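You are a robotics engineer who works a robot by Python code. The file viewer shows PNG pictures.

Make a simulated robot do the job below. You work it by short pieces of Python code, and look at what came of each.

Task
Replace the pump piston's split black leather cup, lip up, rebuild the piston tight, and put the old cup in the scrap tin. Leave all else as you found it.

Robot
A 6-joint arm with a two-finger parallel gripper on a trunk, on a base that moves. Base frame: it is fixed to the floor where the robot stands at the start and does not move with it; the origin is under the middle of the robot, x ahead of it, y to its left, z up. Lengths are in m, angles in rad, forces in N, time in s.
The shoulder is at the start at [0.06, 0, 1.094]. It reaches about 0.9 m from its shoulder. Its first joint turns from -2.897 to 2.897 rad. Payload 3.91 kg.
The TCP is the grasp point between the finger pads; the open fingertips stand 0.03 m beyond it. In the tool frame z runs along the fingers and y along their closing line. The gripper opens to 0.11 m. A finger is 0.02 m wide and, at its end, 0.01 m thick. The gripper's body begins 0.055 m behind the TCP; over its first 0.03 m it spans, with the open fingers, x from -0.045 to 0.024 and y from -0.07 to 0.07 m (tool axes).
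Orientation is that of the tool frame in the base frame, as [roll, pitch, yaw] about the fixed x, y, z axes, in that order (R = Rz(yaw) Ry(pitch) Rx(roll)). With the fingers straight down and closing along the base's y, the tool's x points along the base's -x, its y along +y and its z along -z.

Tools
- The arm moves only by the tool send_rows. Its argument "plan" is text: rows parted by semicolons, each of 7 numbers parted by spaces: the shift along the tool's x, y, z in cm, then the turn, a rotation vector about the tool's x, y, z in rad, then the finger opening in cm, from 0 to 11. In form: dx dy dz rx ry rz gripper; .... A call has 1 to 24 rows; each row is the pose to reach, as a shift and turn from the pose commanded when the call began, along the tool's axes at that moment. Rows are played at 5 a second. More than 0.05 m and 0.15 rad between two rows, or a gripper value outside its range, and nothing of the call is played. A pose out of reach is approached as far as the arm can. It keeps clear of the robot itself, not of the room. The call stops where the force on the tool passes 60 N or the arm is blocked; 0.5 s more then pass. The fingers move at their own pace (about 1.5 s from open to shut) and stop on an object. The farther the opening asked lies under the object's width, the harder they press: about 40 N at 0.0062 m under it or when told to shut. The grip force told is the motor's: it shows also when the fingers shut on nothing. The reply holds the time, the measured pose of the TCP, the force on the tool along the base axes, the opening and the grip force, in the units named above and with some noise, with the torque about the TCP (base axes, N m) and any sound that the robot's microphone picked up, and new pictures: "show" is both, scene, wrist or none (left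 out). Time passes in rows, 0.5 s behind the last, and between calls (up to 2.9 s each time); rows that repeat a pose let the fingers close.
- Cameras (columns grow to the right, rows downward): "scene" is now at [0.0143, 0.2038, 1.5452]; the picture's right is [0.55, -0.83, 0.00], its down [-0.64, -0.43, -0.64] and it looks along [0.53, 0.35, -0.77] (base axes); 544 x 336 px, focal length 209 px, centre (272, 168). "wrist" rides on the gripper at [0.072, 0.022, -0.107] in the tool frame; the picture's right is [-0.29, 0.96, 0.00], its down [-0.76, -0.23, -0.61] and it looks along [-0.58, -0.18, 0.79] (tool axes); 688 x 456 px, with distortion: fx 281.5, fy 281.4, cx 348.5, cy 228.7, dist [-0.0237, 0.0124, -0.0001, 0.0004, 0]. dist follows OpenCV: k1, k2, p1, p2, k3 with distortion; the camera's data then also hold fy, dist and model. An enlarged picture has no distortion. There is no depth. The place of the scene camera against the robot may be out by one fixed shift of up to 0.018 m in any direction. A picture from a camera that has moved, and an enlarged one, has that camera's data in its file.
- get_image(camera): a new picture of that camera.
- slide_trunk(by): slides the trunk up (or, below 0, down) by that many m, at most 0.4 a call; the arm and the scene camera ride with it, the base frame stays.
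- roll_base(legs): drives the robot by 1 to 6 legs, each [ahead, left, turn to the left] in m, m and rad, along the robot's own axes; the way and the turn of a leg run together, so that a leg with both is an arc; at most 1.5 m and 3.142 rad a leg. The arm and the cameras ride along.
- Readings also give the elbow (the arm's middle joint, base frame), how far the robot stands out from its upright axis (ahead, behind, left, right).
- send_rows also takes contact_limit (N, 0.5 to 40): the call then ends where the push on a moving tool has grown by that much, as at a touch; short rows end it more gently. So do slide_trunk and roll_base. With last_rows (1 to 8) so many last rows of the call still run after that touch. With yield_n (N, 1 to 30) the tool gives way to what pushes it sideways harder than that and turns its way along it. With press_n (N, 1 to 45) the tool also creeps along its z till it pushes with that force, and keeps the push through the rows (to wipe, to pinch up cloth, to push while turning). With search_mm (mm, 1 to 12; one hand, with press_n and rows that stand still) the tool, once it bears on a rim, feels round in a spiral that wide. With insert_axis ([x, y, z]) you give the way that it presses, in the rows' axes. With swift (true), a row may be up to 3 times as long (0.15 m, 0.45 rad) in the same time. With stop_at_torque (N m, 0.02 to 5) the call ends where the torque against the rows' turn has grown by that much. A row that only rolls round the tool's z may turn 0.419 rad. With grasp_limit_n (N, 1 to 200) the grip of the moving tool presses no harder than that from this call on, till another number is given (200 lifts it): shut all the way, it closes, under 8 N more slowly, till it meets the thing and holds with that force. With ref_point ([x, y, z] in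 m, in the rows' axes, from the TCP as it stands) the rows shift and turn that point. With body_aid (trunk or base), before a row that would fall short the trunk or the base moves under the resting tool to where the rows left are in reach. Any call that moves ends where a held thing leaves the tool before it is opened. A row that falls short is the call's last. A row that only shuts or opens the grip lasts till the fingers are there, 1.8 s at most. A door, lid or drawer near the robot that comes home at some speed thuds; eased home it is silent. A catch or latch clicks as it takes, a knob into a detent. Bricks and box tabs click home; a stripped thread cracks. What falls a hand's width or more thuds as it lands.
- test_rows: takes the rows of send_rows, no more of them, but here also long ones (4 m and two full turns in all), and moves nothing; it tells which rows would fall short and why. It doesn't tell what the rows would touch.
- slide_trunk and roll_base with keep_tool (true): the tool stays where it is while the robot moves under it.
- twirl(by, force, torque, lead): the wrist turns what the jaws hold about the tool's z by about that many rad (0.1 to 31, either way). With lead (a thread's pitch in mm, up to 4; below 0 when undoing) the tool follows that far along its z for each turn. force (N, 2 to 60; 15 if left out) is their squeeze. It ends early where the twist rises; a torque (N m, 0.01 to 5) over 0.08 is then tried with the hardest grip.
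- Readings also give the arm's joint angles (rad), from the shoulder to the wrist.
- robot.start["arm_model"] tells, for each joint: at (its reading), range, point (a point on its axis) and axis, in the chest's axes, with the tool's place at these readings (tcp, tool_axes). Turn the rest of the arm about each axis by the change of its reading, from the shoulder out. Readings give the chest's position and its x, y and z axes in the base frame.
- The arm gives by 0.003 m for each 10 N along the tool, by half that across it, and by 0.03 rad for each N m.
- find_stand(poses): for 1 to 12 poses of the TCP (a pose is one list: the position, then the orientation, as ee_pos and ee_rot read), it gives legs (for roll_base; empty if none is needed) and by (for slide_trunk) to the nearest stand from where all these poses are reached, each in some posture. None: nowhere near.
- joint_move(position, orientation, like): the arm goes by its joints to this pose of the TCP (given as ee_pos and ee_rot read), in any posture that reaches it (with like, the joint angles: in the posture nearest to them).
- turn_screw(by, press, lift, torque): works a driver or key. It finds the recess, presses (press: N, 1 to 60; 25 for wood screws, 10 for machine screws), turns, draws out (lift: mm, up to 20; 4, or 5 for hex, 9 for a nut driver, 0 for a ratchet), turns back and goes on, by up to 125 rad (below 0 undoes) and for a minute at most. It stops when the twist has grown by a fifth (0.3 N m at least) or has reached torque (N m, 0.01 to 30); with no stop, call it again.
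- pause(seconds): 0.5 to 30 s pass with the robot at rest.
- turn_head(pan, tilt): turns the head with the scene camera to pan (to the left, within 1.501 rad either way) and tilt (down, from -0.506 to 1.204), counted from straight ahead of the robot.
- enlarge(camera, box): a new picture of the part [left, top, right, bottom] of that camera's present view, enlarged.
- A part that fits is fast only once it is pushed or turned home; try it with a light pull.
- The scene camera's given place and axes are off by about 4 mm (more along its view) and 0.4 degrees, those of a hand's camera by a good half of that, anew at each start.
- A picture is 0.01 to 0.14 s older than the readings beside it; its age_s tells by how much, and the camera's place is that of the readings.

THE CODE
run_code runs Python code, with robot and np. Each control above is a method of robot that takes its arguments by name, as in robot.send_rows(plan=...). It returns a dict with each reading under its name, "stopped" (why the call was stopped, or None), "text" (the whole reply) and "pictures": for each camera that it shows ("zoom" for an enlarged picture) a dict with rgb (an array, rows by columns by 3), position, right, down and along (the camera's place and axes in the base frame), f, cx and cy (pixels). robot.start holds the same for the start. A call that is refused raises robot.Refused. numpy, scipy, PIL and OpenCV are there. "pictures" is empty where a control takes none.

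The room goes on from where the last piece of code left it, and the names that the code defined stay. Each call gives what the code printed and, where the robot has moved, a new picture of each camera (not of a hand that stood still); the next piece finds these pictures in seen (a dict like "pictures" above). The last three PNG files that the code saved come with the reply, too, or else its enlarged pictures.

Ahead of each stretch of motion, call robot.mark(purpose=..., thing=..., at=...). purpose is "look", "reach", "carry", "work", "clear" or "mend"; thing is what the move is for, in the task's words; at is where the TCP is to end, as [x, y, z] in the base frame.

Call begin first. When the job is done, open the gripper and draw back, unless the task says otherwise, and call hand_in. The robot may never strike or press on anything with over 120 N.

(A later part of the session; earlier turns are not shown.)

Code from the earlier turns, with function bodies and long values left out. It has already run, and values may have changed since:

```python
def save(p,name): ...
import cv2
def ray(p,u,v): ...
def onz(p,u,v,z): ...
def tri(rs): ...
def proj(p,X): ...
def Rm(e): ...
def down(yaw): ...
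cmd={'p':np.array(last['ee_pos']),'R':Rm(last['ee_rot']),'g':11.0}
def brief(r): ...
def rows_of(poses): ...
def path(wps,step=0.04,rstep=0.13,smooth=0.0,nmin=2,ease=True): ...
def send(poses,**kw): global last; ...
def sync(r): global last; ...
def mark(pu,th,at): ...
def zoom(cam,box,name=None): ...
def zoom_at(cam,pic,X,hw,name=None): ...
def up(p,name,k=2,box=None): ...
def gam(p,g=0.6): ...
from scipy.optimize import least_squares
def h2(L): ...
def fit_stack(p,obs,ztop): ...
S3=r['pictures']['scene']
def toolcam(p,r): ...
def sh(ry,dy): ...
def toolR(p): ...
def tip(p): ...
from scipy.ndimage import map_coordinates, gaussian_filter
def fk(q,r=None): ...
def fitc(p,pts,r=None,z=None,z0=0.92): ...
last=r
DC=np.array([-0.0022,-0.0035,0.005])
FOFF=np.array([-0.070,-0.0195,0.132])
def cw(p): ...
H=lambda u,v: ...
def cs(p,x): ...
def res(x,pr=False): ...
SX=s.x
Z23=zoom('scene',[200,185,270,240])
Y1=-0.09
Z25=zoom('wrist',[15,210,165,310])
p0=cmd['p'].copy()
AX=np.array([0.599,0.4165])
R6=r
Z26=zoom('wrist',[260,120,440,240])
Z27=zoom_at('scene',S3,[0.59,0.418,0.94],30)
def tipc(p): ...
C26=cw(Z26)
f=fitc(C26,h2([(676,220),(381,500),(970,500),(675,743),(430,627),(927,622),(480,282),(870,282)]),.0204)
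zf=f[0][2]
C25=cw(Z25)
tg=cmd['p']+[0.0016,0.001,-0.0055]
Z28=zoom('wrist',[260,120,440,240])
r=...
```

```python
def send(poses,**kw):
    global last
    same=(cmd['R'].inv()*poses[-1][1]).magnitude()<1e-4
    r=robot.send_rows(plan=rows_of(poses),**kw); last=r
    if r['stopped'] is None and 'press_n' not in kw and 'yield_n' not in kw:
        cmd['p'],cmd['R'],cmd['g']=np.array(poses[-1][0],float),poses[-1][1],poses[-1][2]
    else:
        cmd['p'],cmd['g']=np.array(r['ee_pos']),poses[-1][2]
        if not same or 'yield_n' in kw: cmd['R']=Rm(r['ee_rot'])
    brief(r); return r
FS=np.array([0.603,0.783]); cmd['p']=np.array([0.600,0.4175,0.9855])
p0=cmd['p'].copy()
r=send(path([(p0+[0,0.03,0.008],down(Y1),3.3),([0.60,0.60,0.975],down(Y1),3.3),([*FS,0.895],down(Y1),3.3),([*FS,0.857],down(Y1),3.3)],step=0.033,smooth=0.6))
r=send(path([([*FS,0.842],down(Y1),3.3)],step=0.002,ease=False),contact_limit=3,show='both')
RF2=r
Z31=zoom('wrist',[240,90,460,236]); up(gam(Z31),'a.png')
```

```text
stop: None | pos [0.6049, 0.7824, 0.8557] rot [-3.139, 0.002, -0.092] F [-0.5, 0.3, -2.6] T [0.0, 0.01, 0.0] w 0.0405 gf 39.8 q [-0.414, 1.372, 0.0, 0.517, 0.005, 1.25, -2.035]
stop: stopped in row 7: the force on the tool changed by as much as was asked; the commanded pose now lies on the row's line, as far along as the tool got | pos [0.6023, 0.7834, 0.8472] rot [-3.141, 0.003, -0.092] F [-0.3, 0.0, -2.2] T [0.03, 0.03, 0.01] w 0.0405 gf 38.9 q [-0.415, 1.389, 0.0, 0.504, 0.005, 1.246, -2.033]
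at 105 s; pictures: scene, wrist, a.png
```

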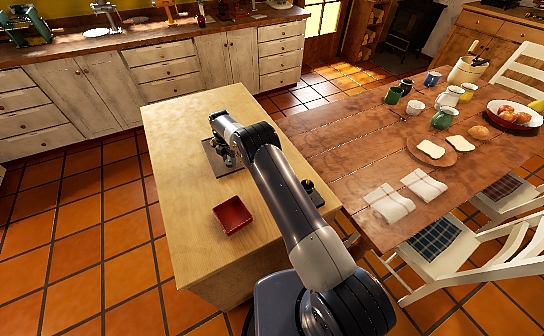

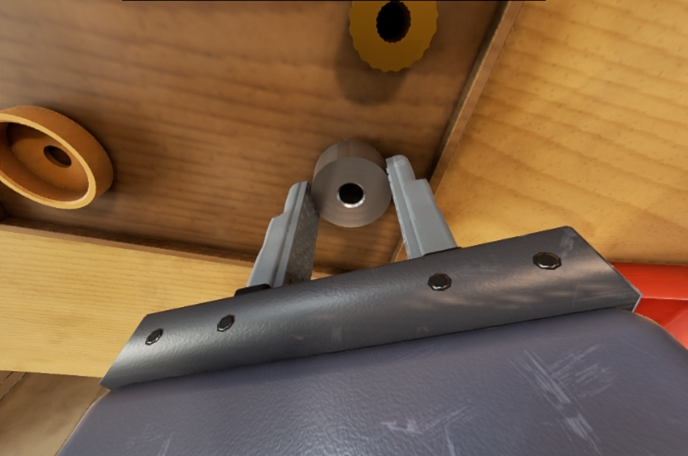

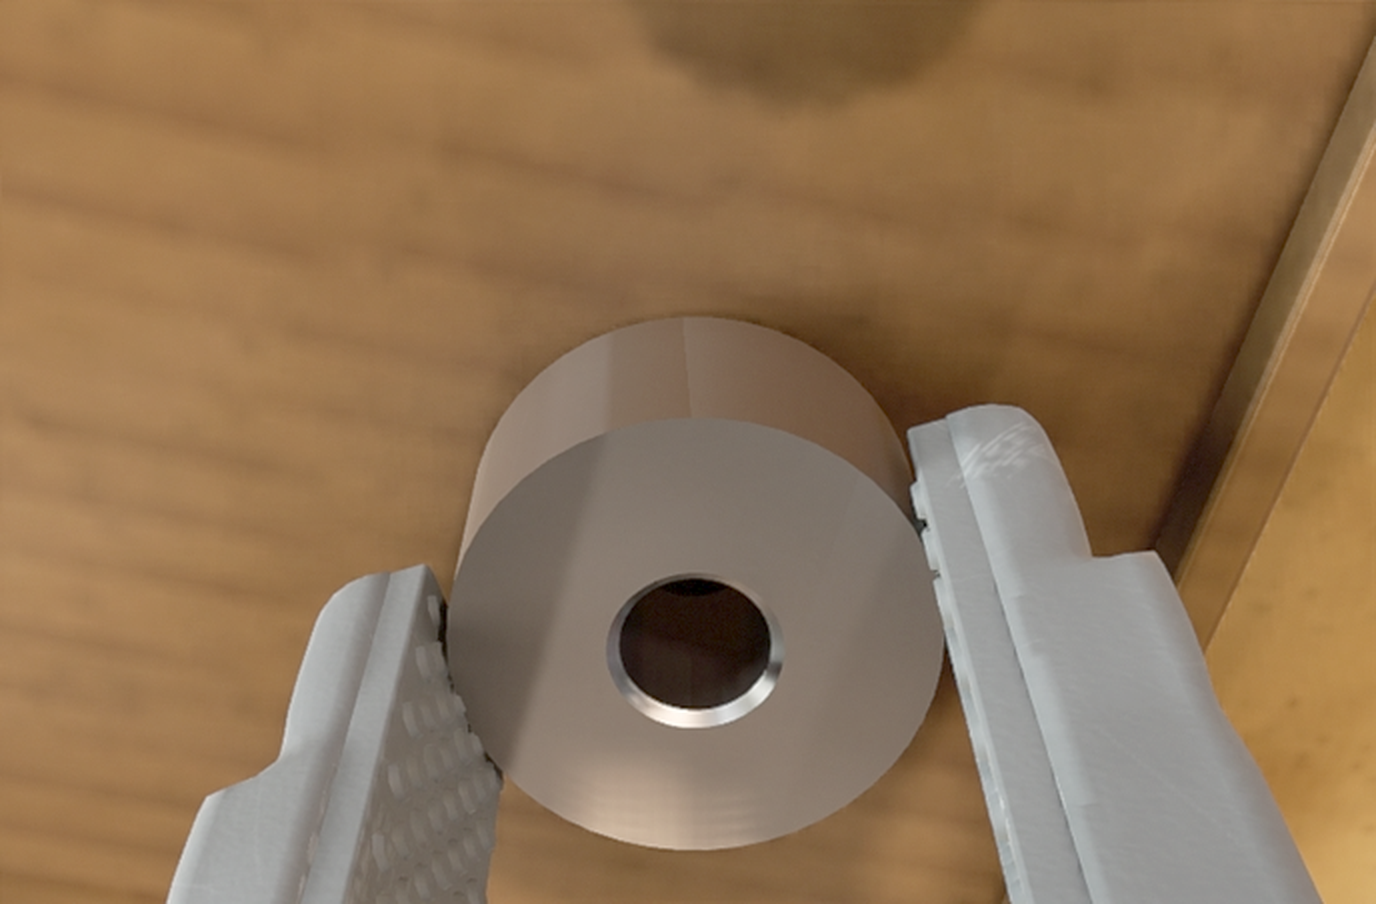

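```python
Z32=zoom('wrist',[0,95,180,215])
c23=cs(Z23,SX)
for z in (0.835,0.84): print([onz(c23,*q,z) for q in h2([(263,293),(565,119),(759,384),(446,590)])])
print('bottom',[onz(c23,*q,0.802) for q in h2([(764,440),(457,632)])])
p0=cmd['p'].copy()
mark('clear','piston follower plate',p0+[0,0,0.03])
r=send([(p0,cmd['R'],5.1)])
AX=np.array([0.599,0.4175])
mark('reach','old leather cup',[*AX,0.925])
r=send(path([(p0+[0,0,0.04],down(Y1),5.4),([0.602,0.61,0.975],down(Y1),6.3),([*(AX+[0.0,0.02]),0.995],down(Y1),6.3),([*AX,0.968],down(Y1),6.3),([*AX,0.926],down(Y1),6.3)],step=0.033,smooth=0.6),show='wrist')
R7=r
Z33=zoom('wrist',[250,120,450,252]); up(gam(Z33),'b.png')
Z34=zoom_at('scene',S3,[0.59,0.418,0.93],30); up(gam(Z34),'c.png')
```

```text
[array([0.3752, 0.6953, 0.835 ]), array([0.4709, 0.6507, 0.835 ]), array([0.4229, 0.5471, 0.835 ]), array([0.3268, 0.5904, 0.835 ])]
[array([0.3736, 0.6926, 0.84  ]), array([0.4686, 0.6484, 0.84  ]), array([0.4209, 0.5454, 0.84  ]), array([0.3255, 0.5884, 0.84  ])]
bottom [array([0.4206, 0.5465, 0.802 ]), array([0.3263, 0.5928, 0.802 ])]
stop: None | pos [0.6023, 0.7833, 0.8473] rot [-3.141, 0.003, -0.092] F [-0.2, 0.4, 0.2] T [0.04, -0.01, 0.01] w 0.0514 gf 0.0 q [-0.417, 1.391, 0.0, 0.501, 0.003, 1.248, -2.033]
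stop: None | pos [0.6, 0.4191, 0.9275] rot [3.139, 0.009, -0.09] F [0.8, 0.2, 0.1] T [0.02, -0.02, 0.02] w 0.0616 gf 0.0 q [0.077, 0.649, 0.0, 1.761, 0.007, 0.738, -2.531]
at 110 s; pictures: scene, wrist, b.png, c.png
```

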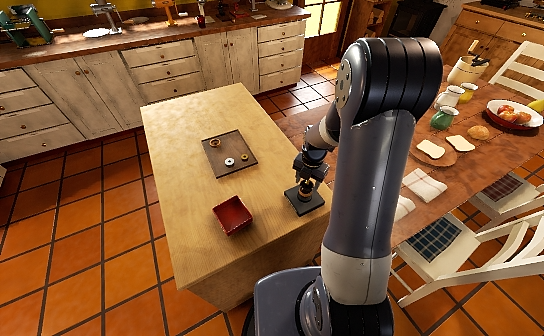

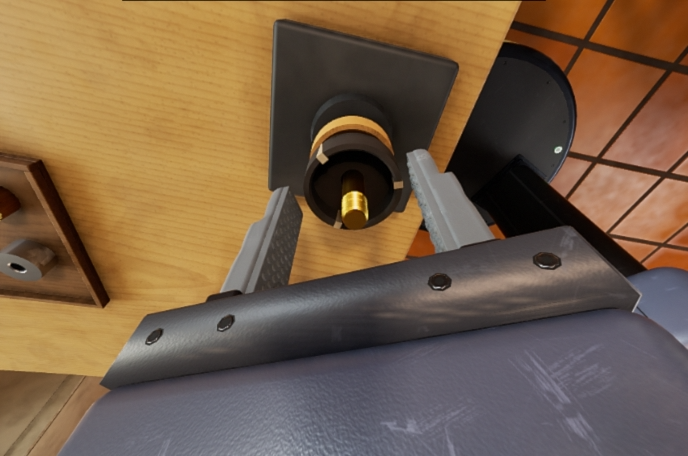

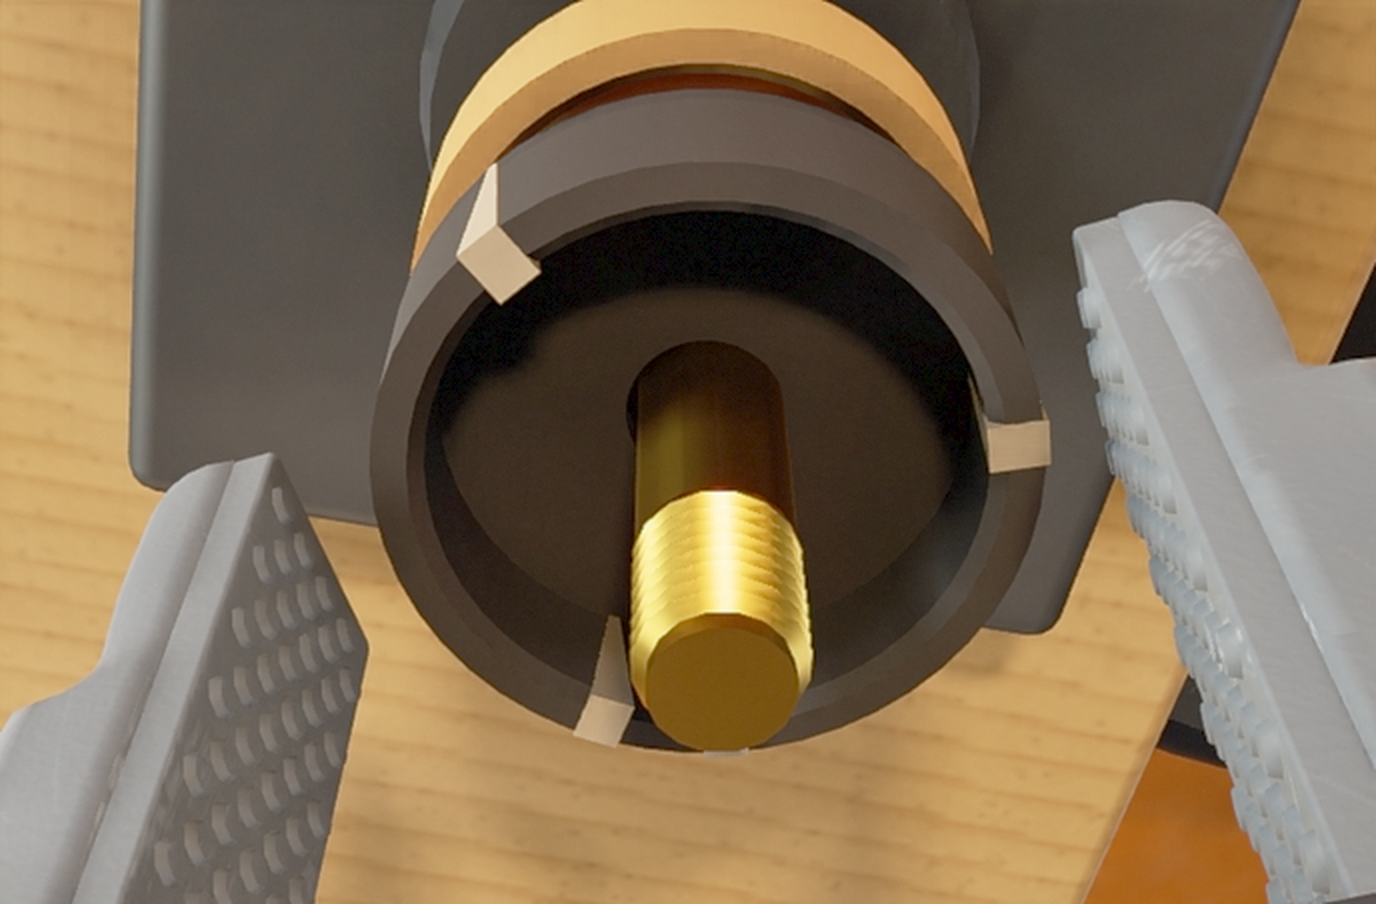

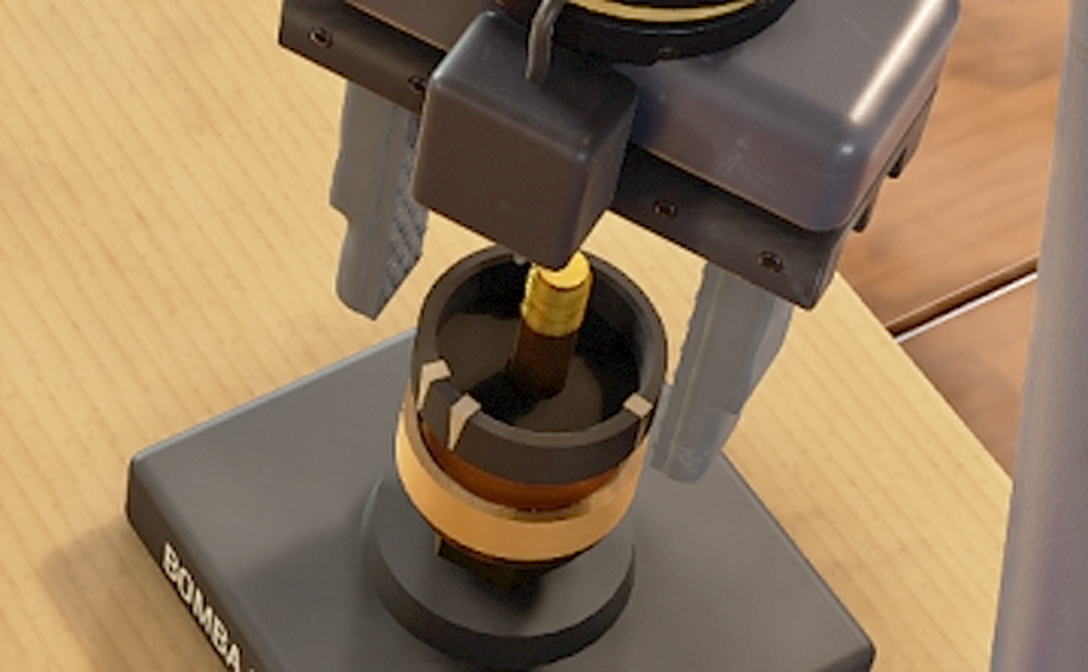

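```python
C33=cw(Z33)
f=fitc(C33,h2([(705,161),(370,455),(1042,500),(420,615),(990,617),(520,708),(880,712),(900,215),(560,192)]),.025,z0=.9); print('cup',f,'tip',tipc(Z33))
print('stud',fitc(C33,h2([(645,690),(799,690),(722,628),(722,751)]),z=f[0][2]+0.026))
d=f[0]-[0,0,0.012]-tipc(Z33); print(d)
assert np.abs(d).max()<0.01
cmd['p']=np.array(R7['ee_pos']); cmd['R']=Rm([3.140,0.006,-0.09])
tg=cmd['p']+d
mark('reach','old leather cup',tg)
r=send([(tg+[0,0,0.002],down(Y1),5.8),(tg,down(Y1),5.4),(tg,down(Y1),4.55)])
RC0=r
if 0.045<r['gripper_width']<0.053 and r['grip_force']>8:
    mark('carry','old leather cup',[0.399,0.62,0.84])
    r=send(path([(tg+[0,0,0.055],down(Y1),4.55)],step=0.012),show='wrist')
    Z35=zoom('wrist',[250,100,450,232]); up(gam(Z35),'b.png')
    Z36=zoom_at('scene',S3,[0.59,0.418,0.94],30); up(gam(Z36),'c.png')
```

```text
cup (array([0.5988, 0.4197, 0.9042]), 0.078) tip [0.5981 0.4207 0.8971]
stud (array([0.5991, 0.4189, 0.0049]), 0.026)
[ 0.0007 -0.001  -0.0049]
stop: None | pos [0.6012, 0.4163, 0.9213] rot [-3.139, -0.003, -0.089] F [-0.8, -0.9, 0.5] T [0.0, 0.02, 0.01] w 0.0502 gf 23.5 q [0.082, 0.658, 0.0, 1.77, 0.003, 0.71, -2.532]
stop: None | pos [0.5983, 0.4164, 0.9766] rot [-3.139, -0.003, -0.089] F [-0.7, 0.1, -1.2] T [-0.03, -0.01, 0.01] w 0.0502 gf 23.4 q [0.08, 0.532, 0.0, 1.744, 0.003, 0.86, -2.531]
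at 113 s; pictures: scene, wrist, b.png, c.png
```

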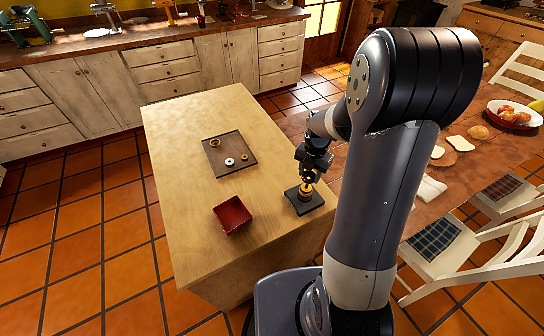

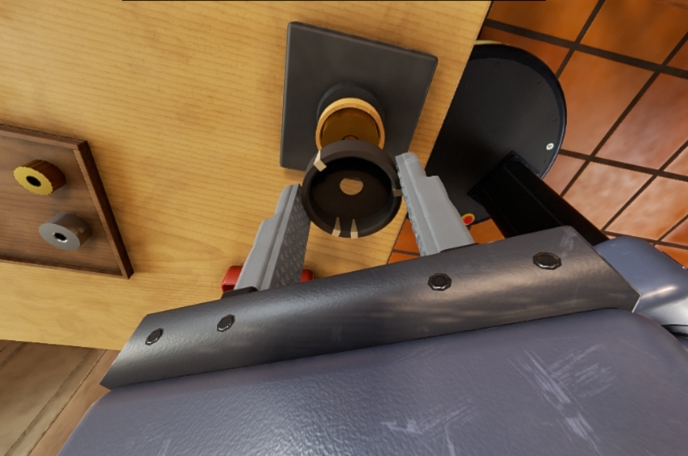

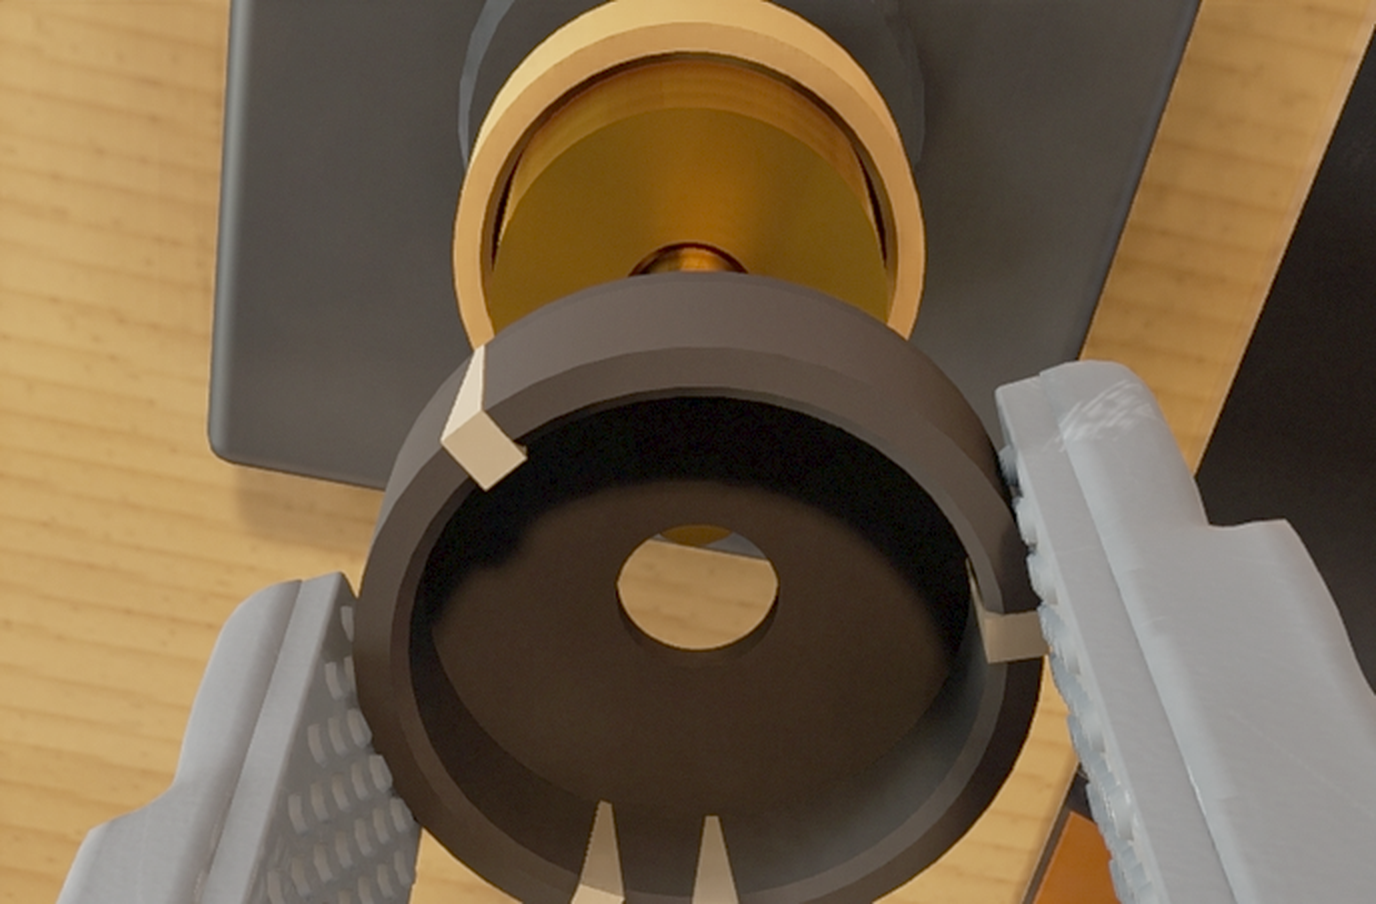

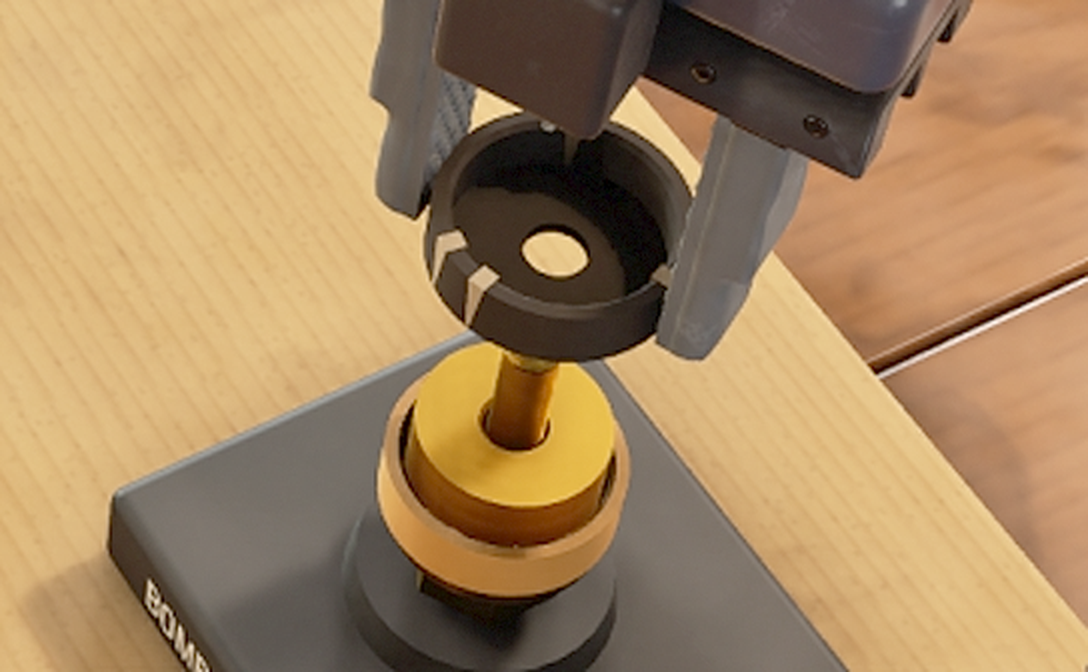

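```python
TN=np.array([0.399,0.620]); cmd['p']=np.array([0.599,0.4165,0.9768]); Y2=0.0
p0=cmd['p'].copy()
r=send(path([(p0+[-0.03,0.03,0.004],down(Y1),4.55),([0.44,0.58,0.945],down(Y2),4.55),([*TN,0.905],down(Y2),4.55),([*TN,0.885],down(Y2),4.55)],step=0.033,smooth=0.6),show='wrist')
W8=cw(r['pictures']['wrist'])
im=W8['rgb'].copy()
for q in proj(W8,[[0.3745,0.694,0.837],[0.47,0.6497,0.837],[0.422,0.5464,0.837],[0.3262,0.5895,0.837]]): cv2.circle(im,tuple(int(round(x)) for x in q),3,(0,255,0),1)
up({'rgb':im},'a.png')
def lean(yaw,th): return Rm([np.pi,-th,yaw])
def ik(p,R,q0,rr):
    idx=[0,1,3,4,5,6]
    def f(x):
        q=np.zeros(7);q[idx]=x;pp,RR=fk(q,rr);return np.r_[pp-p,0.3*(RR*R.inv()).as_rotvec()]
    s=least_squares(f,np.array(q0)[idx]);q=np.zeros(7);q[idx]=s.x;return q,np.linalg.norm(s.fun)
TH=np.radians(42);CUP=np.array([0.6732,0.9236])
def cup_tcp(c,zb,yaw):
    R=lean(yaw,TH); t=np.r_[c+0.006*np.array([np.cos(yaw),np.sin(yaw)]),zb+0.0087]; return t-R.apply([0,0,0.03]),R
for yw in (0.6,0.7,0.8,0.9):
    p,R=cup_tcp(CUP,0.807,yw); print(yw,p,ik(p,R,[-.4,1.3,0,.5,0.3,.6,-2.6],r), robot.test_rows(plan=rows_of([(p+[0,0,.05],R,6),(p,R,6)]))['text'])
for yw in (-1.2,-0.9,-0.6,-0.3,0,0.3):
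    p,R=cup_tcp(AX,0.888,yw); print(yw,ik(p,R,[0,.6,0,1.8,1.0,.6,-2.6],r),ik(p+[0,0,.06],R,[0,.6,0,1.8,1.0,.6,-2.6],r)[0])
```

```text
stop: None | pos [0.4009, 0.6218, 0.8842] rot [-3.138, -0.007, -0.005] F [0.1, -0.8, -0.2] T [-0.03, 0.01, 0.02] w 0.0502 gf 23.9 q [-0.627, 0.798, 0.0, 1.665, -0.009, 0.674, -1.899]
0.6 [0.6616 0.9157 0.838 ] (array([-0.5291,  1.6478,  0.    ,  0.1502, -0.5193,  0.7531, -2.3343]), np.float64(7.376250407517121e-11)) every row is in reach
0.7 [0.6624 0.9145 0.838 ] (array([-0.5094,  1.5992,  0.    ,  0.2545, -0.4593,  0.6493, -2.4522]), np.float64(1.9597174644074363e-08)) every row is in reach
0.8 [0.6634 0.9135 0.838 ] (array([-0.4884,  1.5694,  0.    ,  0.3191, -0.3634,  0.5711, -2.6129]), np.float64(1.0035825960609088e-09)) every row is in reach
0.9 [0.6645 0.9126 0.838 ] (array([-0.4665,  1.5518,  0.    ,  0.3576, -0.2301,  0.5172, -2.8145]), np.float64(2.860193644422258e-10)) every row is in reach
-1.2 (array([-0.2682,  0.8676,  0.    ,  1.5954,  2.4545, -1.1839, -3.7779]), np.float64(1.6072519548891408e-09)) [-0.2682  0.735   0.      1.5917  2.484  -1.2907 -3.8677]
-0.9 (array([-0.3066,  0.8056,  0.    ,  1.7464,  2.2676, -1.0123, -3.8315]), np.float64(9.239890202805704e-10)) [-0.3066  0.659   0.      1.7425  2.3303 -1.1127 -3.96  ]
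-0.6 (array([-0.3177,  0.7464,  0.    ,  1.8993,  2.0215, -0.8371, -3.8351]), np.float64(1.177970371011419e-10)) [-0.3177  0.5814  0.      1.8951  2.1442 -0.9203 -4.0268]
-0.3 (array([-0.2891,  0.6957,  0.    ,  2.0427, -1.4689,  0.675 , -0.622 ]), np.float64(1.0929765618305307e-10)) [-0.2891  0.5075  0.      2.038  -1.2422  0.7165 -0.9165]
0 (array([-0.2063,  0.6591,  0.    ,  2.1625,  1.1701, -0.5539, -3.5883]), np.float64(6.624241605689289e-15)) [-0.2065  0.4449  0.      2.1573 -1.6014  0.5058 -0.8736]
0.3 (array([-0.0636,  0.6392,  0.    ,  2.2398,  0.5279, -0.4959, -3.3376]), np.float64(8.597073208004623e-09)) [-0.0639  0.4037  0.      2.2343 -2.2377  0.3102 -0.6019]
at 116 s; pictures: scene, wrist, a.png
```

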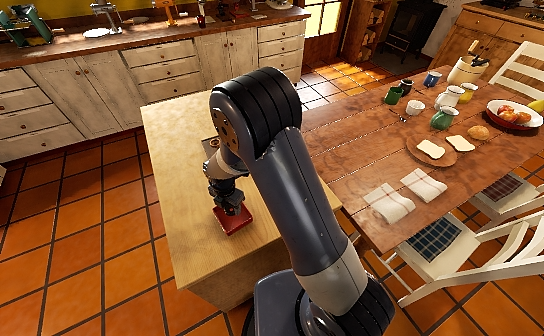

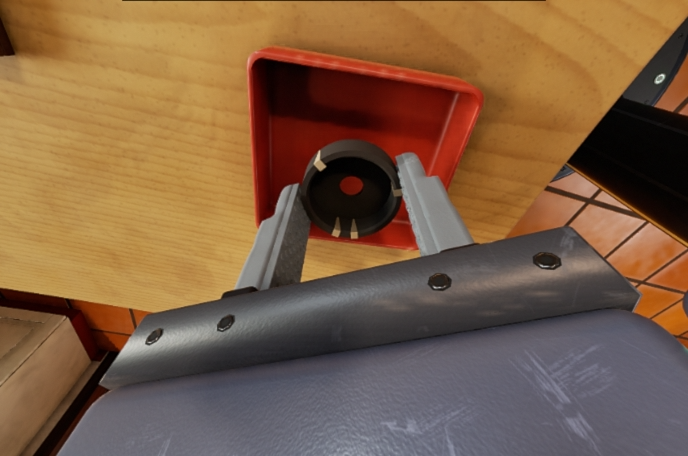

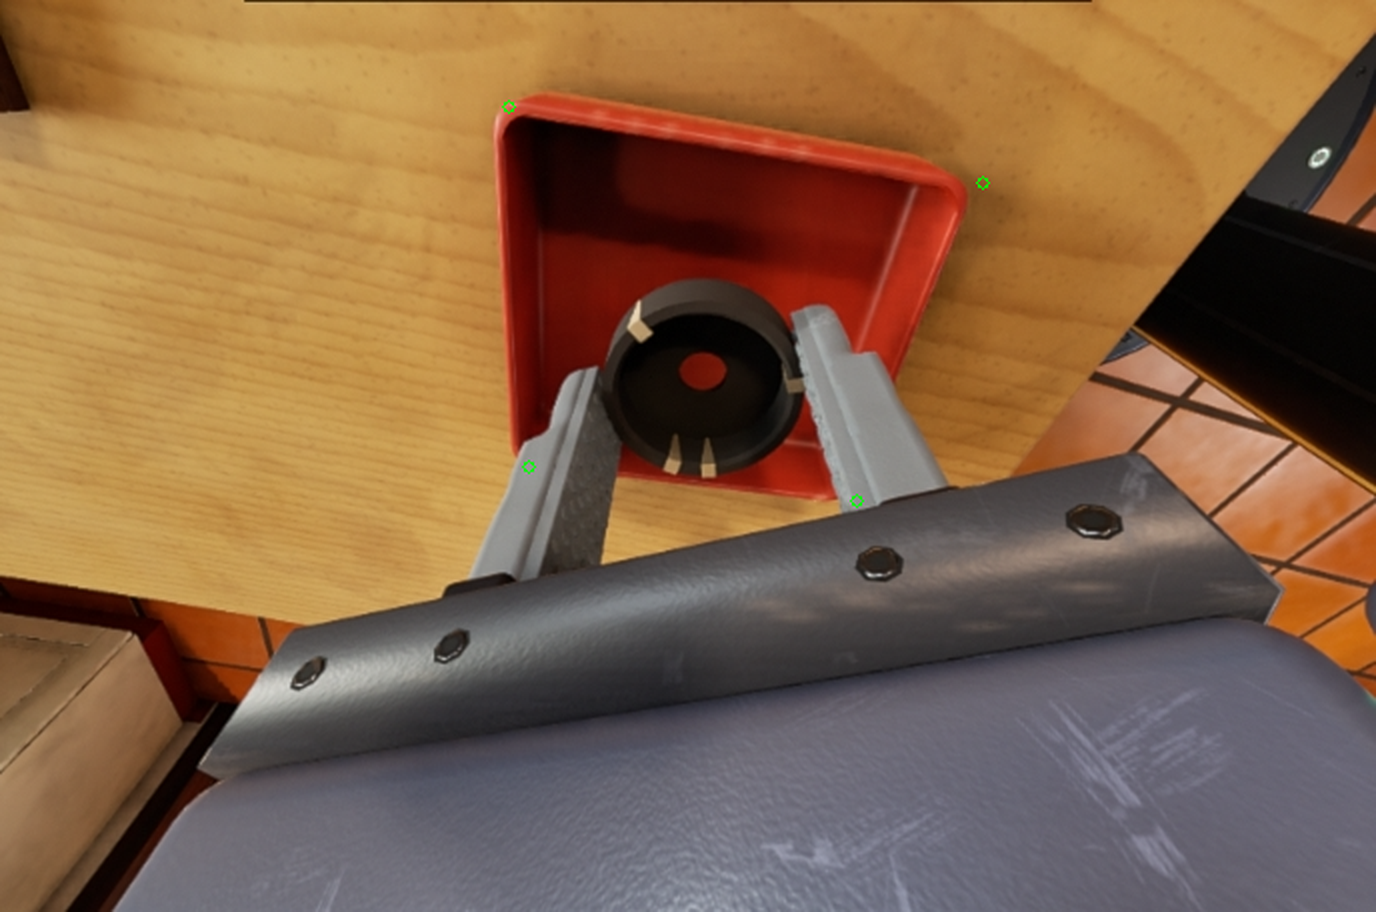

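```python
cmd['p']=np.array([0.400,0.621,0.8845]); TN=np.array([0.399,0.625])
mark('carry','old leather cup',[*TN,0.839])
r=send(path([([*TN,0.87],down(Y2),4.55),([*TN,0.848],down(Y2),4.55)],step=0.015,nmin=3))
r=send(path([([*TN,0.832],down(Y2),4.55)],step=0.002,ease=False),contact_limit=3,show='wrist')
```

```text
stop: None | pos [0.3992, 0.6251, 0.8484] rot [-3.138, -0.007, -0.005] F [0.2, 0.0, 0.3] T [-0.01, 0.0, 0.0] w 0.0502 gf 23.5 q [-0.632, 0.89, 0.0, 1.648, -0.009, 0.6, -1.894]
stop: stopped in row 8: the force on the tool changed by as much as was asked; the commanded pose now lies on the row's line, as far along as the tool got | pos [0.3987, 0.6235, 0.8367] rot [-3.14, -0.007, -0.005] F [-0.2, -0.8, 0.0] T [0.02, 0.01, -0.03] w 0.0502 gf 23.5 q [-0.632, 0.915, 0.0, 1.646, -0.009, 0.578, -1.894]
at 120 s; pictures: scene, wrist
```

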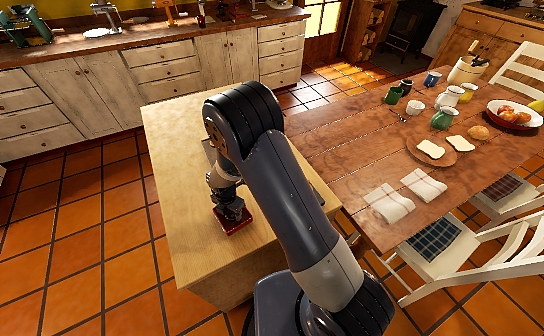

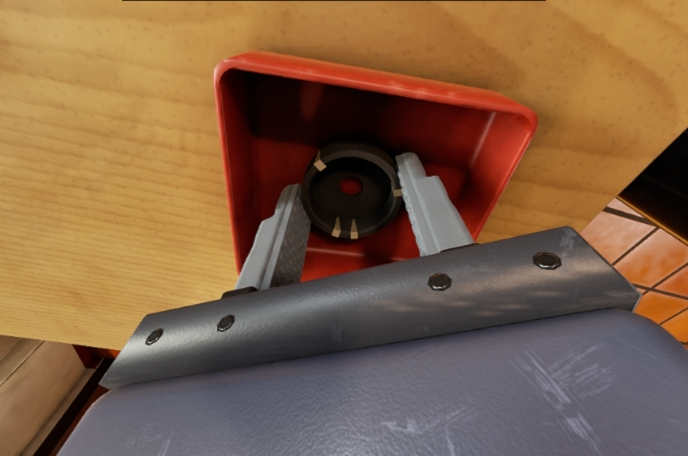

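```python
p0=cmd['p'].copy(); cmd['R']=Rm([-3.140,-0.005,-0.004]); YC=0.8
pc,RCp=cup_tcp(CUP,0.807,YC)
g0=cmd['g'];cmd['g']=5.9
pl=path([(p0+[0,0,0.06],down(Y2),5.9),([0.43,0.66,0.925],lean(0.1,0.06),6.1),(pc+[-0.03,-0.035,0.06],lean(0.77,TH-0.02),6.5),(pc+[0,0,0.022],RCp,6.5)],step=0.03,rstep=0.11,smooth=0.6)
cmd['g']=g0
def simq(pl,rr):
    q=np.array(rr['joint angles']);Q=[]
    for p,R,g in pl: q,e=ik(p,R,q,rr);Q.append(np.r_[q,e])
    return np.array(Q)
Q=simq(pl,last);print(len(pl));print(Q.round(2))
assert len(pl)<=24 and Q[:,5].min()>0.3 and Q[:,6].min()>-2.9 and Q[:,7].max()<1e-4
mark('clear','old leather cup',p0+[0,0,0.06])
r=send([(p0,cmd['R'],5.9)])
mark('reach','new leather cup',pc)
r=send(pl,show='both');R8=r
Z37=zoom('wrist',[240,100,460,246]); up(gam(Z37),'a.png')
```

```text
18
[[-0.63  0.89  0.    1.65 -0.01  0.6  -1.9   0.  ]
 [-0.63  0.83  0.    1.65 -0.    0.66 -1.9   0.  ]
 [-0.63  0.78  0.    1.63 -0.01  0.73 -1.91  0.  ]
 [-0.62  0.78  0.    1.56 -0.05  0.79 -1.94  0.  ]
 [-0.62  0.8   0.    1.49 -0.09  0.82 -1.98  0.  ]
 [-0.61  0.83  0.    1.42 -0.15  0.8  -2.01  0.  ]
 [-0.6   0.87  0.    1.36 -0.21  0.77 -2.04  0.  ]
 [-0.6   0.92  0.    1.29 -0.26  0.74 -2.07  0.  ]
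 [-0.59  0.96  0.    1.23 -0.31  0.71 -2.11  0.  ]
 [-0.58  1.01  0.    1.16 -0.36  0.67 -2.14  0.  ]
 [-0.57  1.06  0.    1.09 -0.41  0.64 -2.19  0.  ]
 [-0.55  1.11  0.    1.01 -0.44  0.6  -2.24  0.  ]
 [-0.54  1.16  0.    0.92 -0.47  0.56 -2.3   0.  ]
 [-0.52  1.23  0.    0.82 -0.48  0.53 -2.37  0.  ]
 [-0.51  1.3   0.    0.72 -0.48  0.49 -2.45  0.  ]
 [-0.5   1.4   0.    0.56 -0.42  0.53 -2.53  0.  ]
 [-0.49  1.48  0.    0.43 -0.38  0.56 -2.59  0.  ]
 [-0.49  1.52  0.    0.35 -0.36  0.58 -2.62  0.  ]]
stop: None | pos [0.3991, 0.6239, 0.837] rot [-3.14, -0.007, -0.005] F [0.2, -0.1, 0.4] T [0.0, 0.02, -0.01] w 0.0587 gf 0.1 q [-0.63, 0.915, 0.0, 1.644, -0.01, 0.581, -1.894]
stop: None | pos [0.6656, 0.9151, 0.8577] rot [3.14, -0.732, 0.802] F [0.2, -0.7, -0.3] T [0.03, 0.02, 0.0] w 0.065 gf 0.0 q [-0.487, 1.527, 0.0, 0.344, -0.351, 0.586, -2.63]
at 125 s; pictures: scene, wrist, a.png
```

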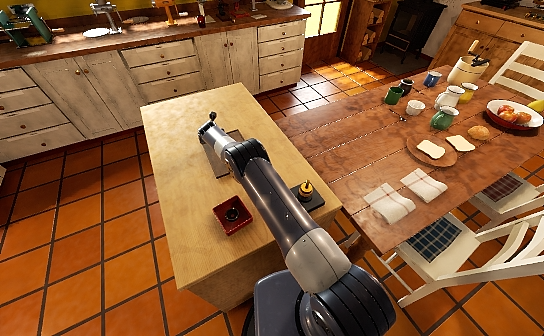

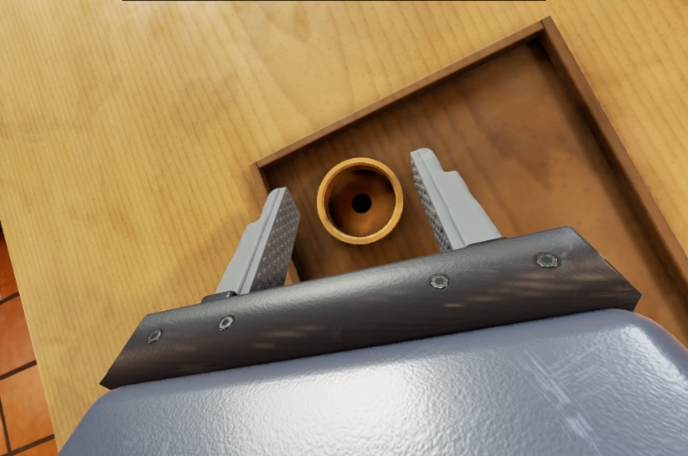

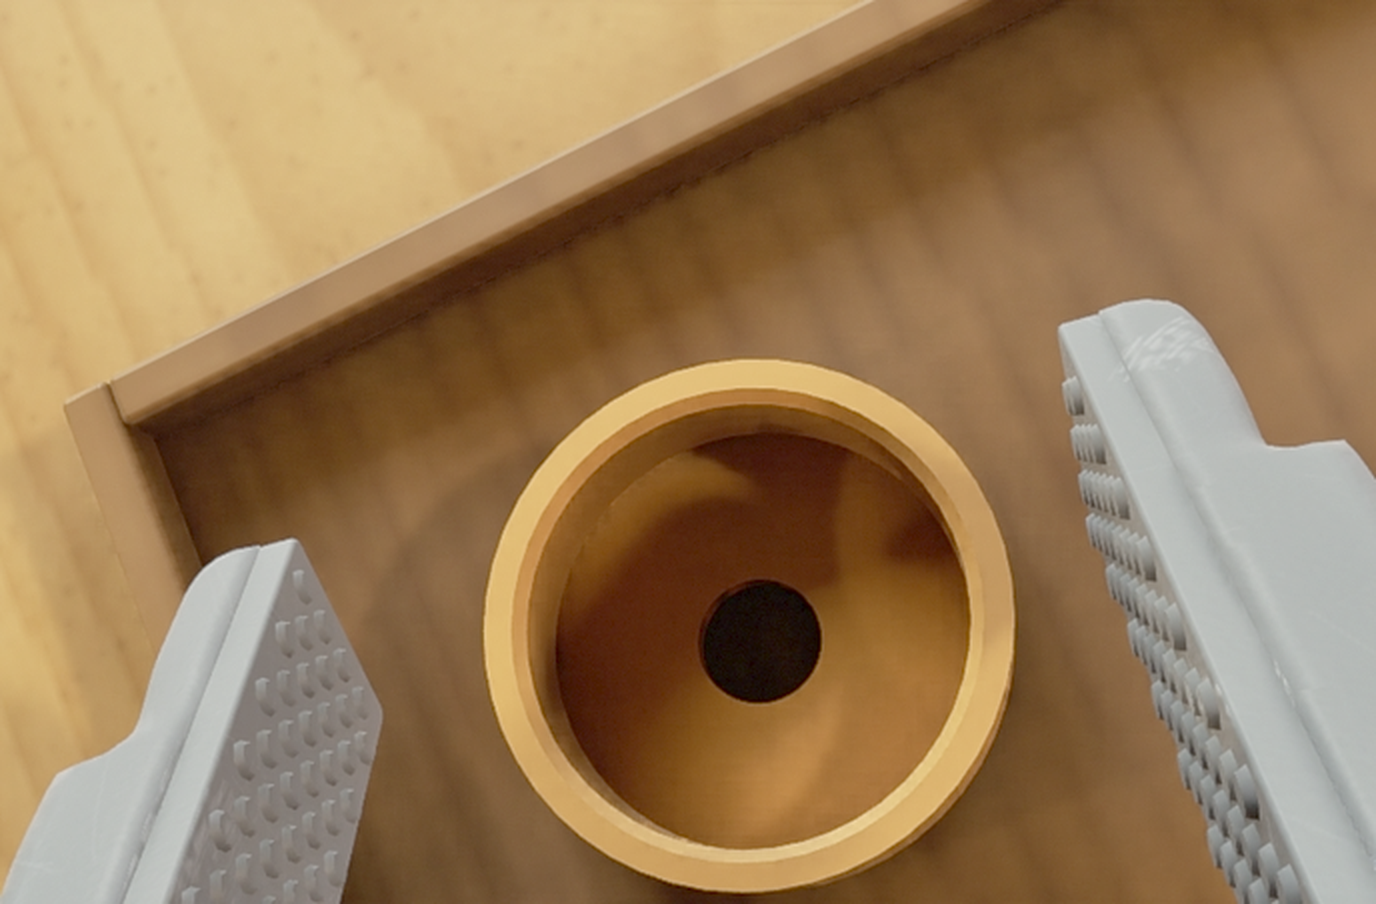

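```python
def refine(p,c,r,sign=0,win=8,ang=None,fixz=False,n=90,show=None):
    """edge-refined fit of a level circle"""
    g=gaussian_filter(p['rgb'].astype(float),(0.8,0.8,0)); c=np.array(c,float)
    for it in range(2):
        A=np.linspace(0,2*np.pi,n,endpoint=False); U=np.c_[np.cos(A),np.sin(A),0*A]
        P=proj(p,c+r*U); Tn=np.roll(P,-1,0)-np.roll(P,1,0); Nn=np.c_[Tn[:,1],-Tn[:,0]]; Nn/=np.linalg.norm(Nn,axis=1)[:,None]
        ts=np.arange(-win,win+.01,0.25); pts=[]
        for q,nn in zip(P,Nn):
            xy=q+ts[:,None]*nn
            if xy.min()<1 or xy[:,0].max()>g.shape[1]-2 or xy[:,1].max()>g.shape[0]-2: continue
            v=np.array([map_coordinates(g[...,k],[xy[:,1],xy[:,0]],order=1) for k in range(3)])
            gr=gaussian_filter(np.linalg.norm(np.gradient(v,axis=1),axis=0),2); i=gr.argmax()
            if gr[i]>1.0 and 0<i<len(ts)-1: pts.append(xy[i])
        D=np.array([ray(p,*q)[1] for q in pts]);o=np.array(p['position'])
        def res(x):
            zz,rr=(c[2],x[2]) if fixz else (x[2],r)
            X=o+D*((zz-o[2])/D[:,2])[:,None]; return 1000*(np.linalg.norm(X[:,:2]-x[:2],axis=1)-rr)
        s=least_squares(res,[c[0],c[1],r if fixz else c[2]],loss='cauchy',f_scale=0.1,x_scale=0.001)
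        if fixz: c[:2]=s.x[:2]; r=s.x[2]
        else: c=s.x
        win=min(win,3)
    return c,round(float(r),5),int((np.abs(s.fun)<0.15).sum())
C37=cw(Z37)
f=fitc(C37,h2([(755,359),(484,635),(1015,620),(745,893),(560,445),(935,435),(565,820)]),.025,z0=.82); print(f)
c,_,n=refine(C37,f[0],.025,win=3); print(c,n,tipc(Z37))
t=np.r_[c[:2]+0.006*np.array([np.cos(YC),np.sin(YC)]),c[2]-0.016+0.0095]
d=t-tipc(Z37); print(d); assert np.abs(d[:2]).max()<0.008 and -0.026<d[2]<-0.012
cmd['p']=np.array(R8['ee_pos']); tg=cmd['p']+d
mark('reach','new leather cup',tg)
r=send([(tg+[0,0,0.014]-np.r_[d[:2],0]*0.4,RCp,6.4),(tg+[0,0,0.007],RCp,6.2),(tg+[0,0,0.002],RCp,5.9),(tg,RCp,5.6),(tg,RCp,4.4)],show='wrist');R9=r
Z38=zoom('wrist',[240,115,460,261]); up(gam(Z38),'a.png')
print(refine(cw(Z38),c,.025,win=8),tipc(Z38))
```

```text
(array([0.6738, 0.9265, 0.8226]), 0.125)
[0.6738 0.9265 0.8229] 89 [0.6776 0.931  0.8363]
[ 0.0005 -0.0002 -0.0199]
stop: None | pos [0.6649, 0.9149, 0.8395] rot [3.14, -0.726, 0.801] F [0.3, -0.2, 1.1] T [0.01, -0.01, 0.01] w 0.0489 gf 30.8 q [-0.483, 1.569, 0.0, 0.311, -0.349, 0.579, -2.63]
(array([0.6731, 0.9268, 0.8223]), 0.025, 78) [0.6775 0.9312 0.8175]
at 126 s; pictures: scene, wrist, a.png
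```

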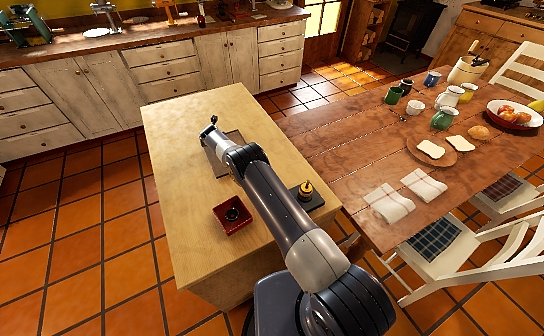

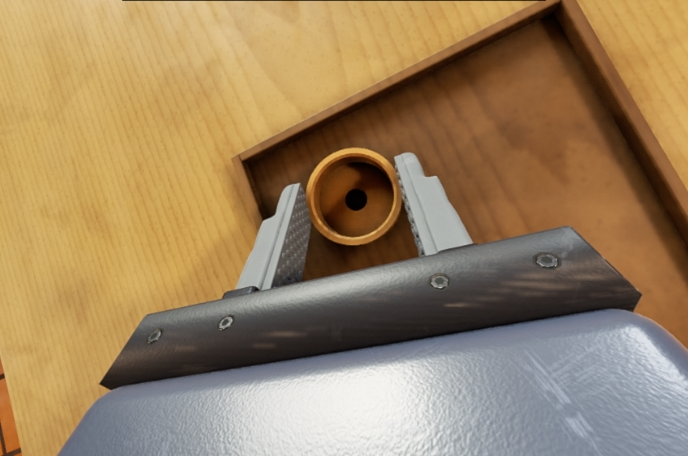

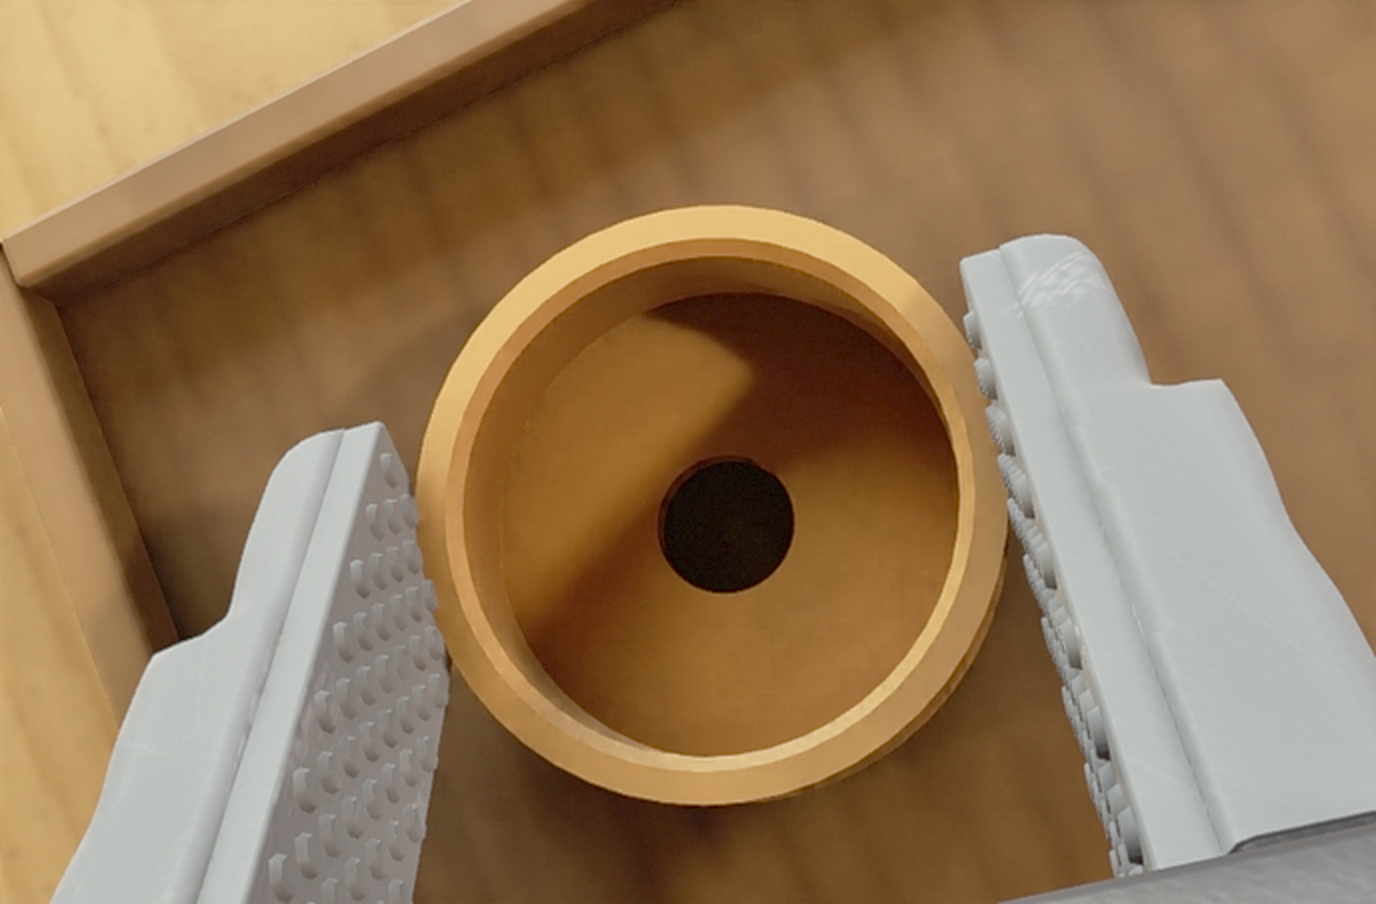

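```python
TH=0.728; YP=-0.5; RP=lean(YP,TH); AX=np.array([0.599,0.4175])
pp=np.r_[AX-0.0135*np.array([np.cos(YP),np.sin(YP)]),0.972]
cmd['p']=np.array(R9['ee_pos']);cmd['R']=Rm([3.1405,-0.729,0.801]); p0=cmd['p'].copy()
pl=path([(p0+[-0.003,-0.005,0.035],lean(0.78,TH),4.4),([0.63,0.70,0.97],lean(0.1,TH),4.4),(pp+[0.004,0.04,0.035],lean(YP+0.03,TH),4.4),(pp+[0,0,0.018],RP,4.4),(pp,RP,4.4)],step=0.032,rstep=0.11,smooth=0.6)
Q=simq(pl,last);print(len(pl));print(Q.round(2)[::2])
assert len(pl)<=24 and Q[:,5].min()>0.3 and np.abs(np.diff(Q[:,:7],axis=0)).max()<0.25 and Q[:,7].max()<1e-4
mark('carry','new leather cup',pp-[0,0,0.051])
r=send(pl,show='both');R10=r
Z39=zoom('wrist',[240,115,460,261]); up(gam(Z39),'a.png')
Z40=zoom('wrist',[300,162,412,236]); up(Z40,'b.png')
Z41=zoom_at('scene',S3,[0.59,0.418,0.94],30); up(gam(Z41),'c.png')
```

```text
20
[[-0.49  1.54  0.    0.34 -0.36  0.59 -2.61  0.  ]
 [-0.5   1.35  0.    0.62 -0.54  0.55 -2.35  0.  ]
 [-0.5   1.18  0.    0.9  -0.78  0.57 -1.97  0.  ]
 [-0.5   1.05  0.    1.1  -0.91  0.65 -1.7   0.  ]
 [-0.5   0.93  0.    1.26 -0.95  0.74 -1.51  0.  ]
 [-0.48  0.82  0.    1.42 -0.98  0.8  -1.35  0.  ]
 [-0.46  0.72  0.    1.57 -0.99  0.85 -1.22  0.  ]
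 [-0.42  0.63  0.    1.71 -0.98  0.89 -1.12  0.  ]
 [-0.37  0.55  0.    1.83 -0.97  0.93 -1.03  0.  ]
 [-0.31  0.54  0.    1.94 -1.06  0.85 -0.92  0.  ]]
stop: None | pos [0.5877, 0.4224, 0.972] rot [-3.139, -0.725, -0.5] F [-0.7, 0.9, 0.5] T [-0.02, -0.01, -0.02] w 0.0486 gf 30.9 q [-0.302, 0.572, 0.0, 1.95, -1.086, 0.829, -0.883]
at 130 s; pictures: scene, wrist, a.png, b.png, c.png
```

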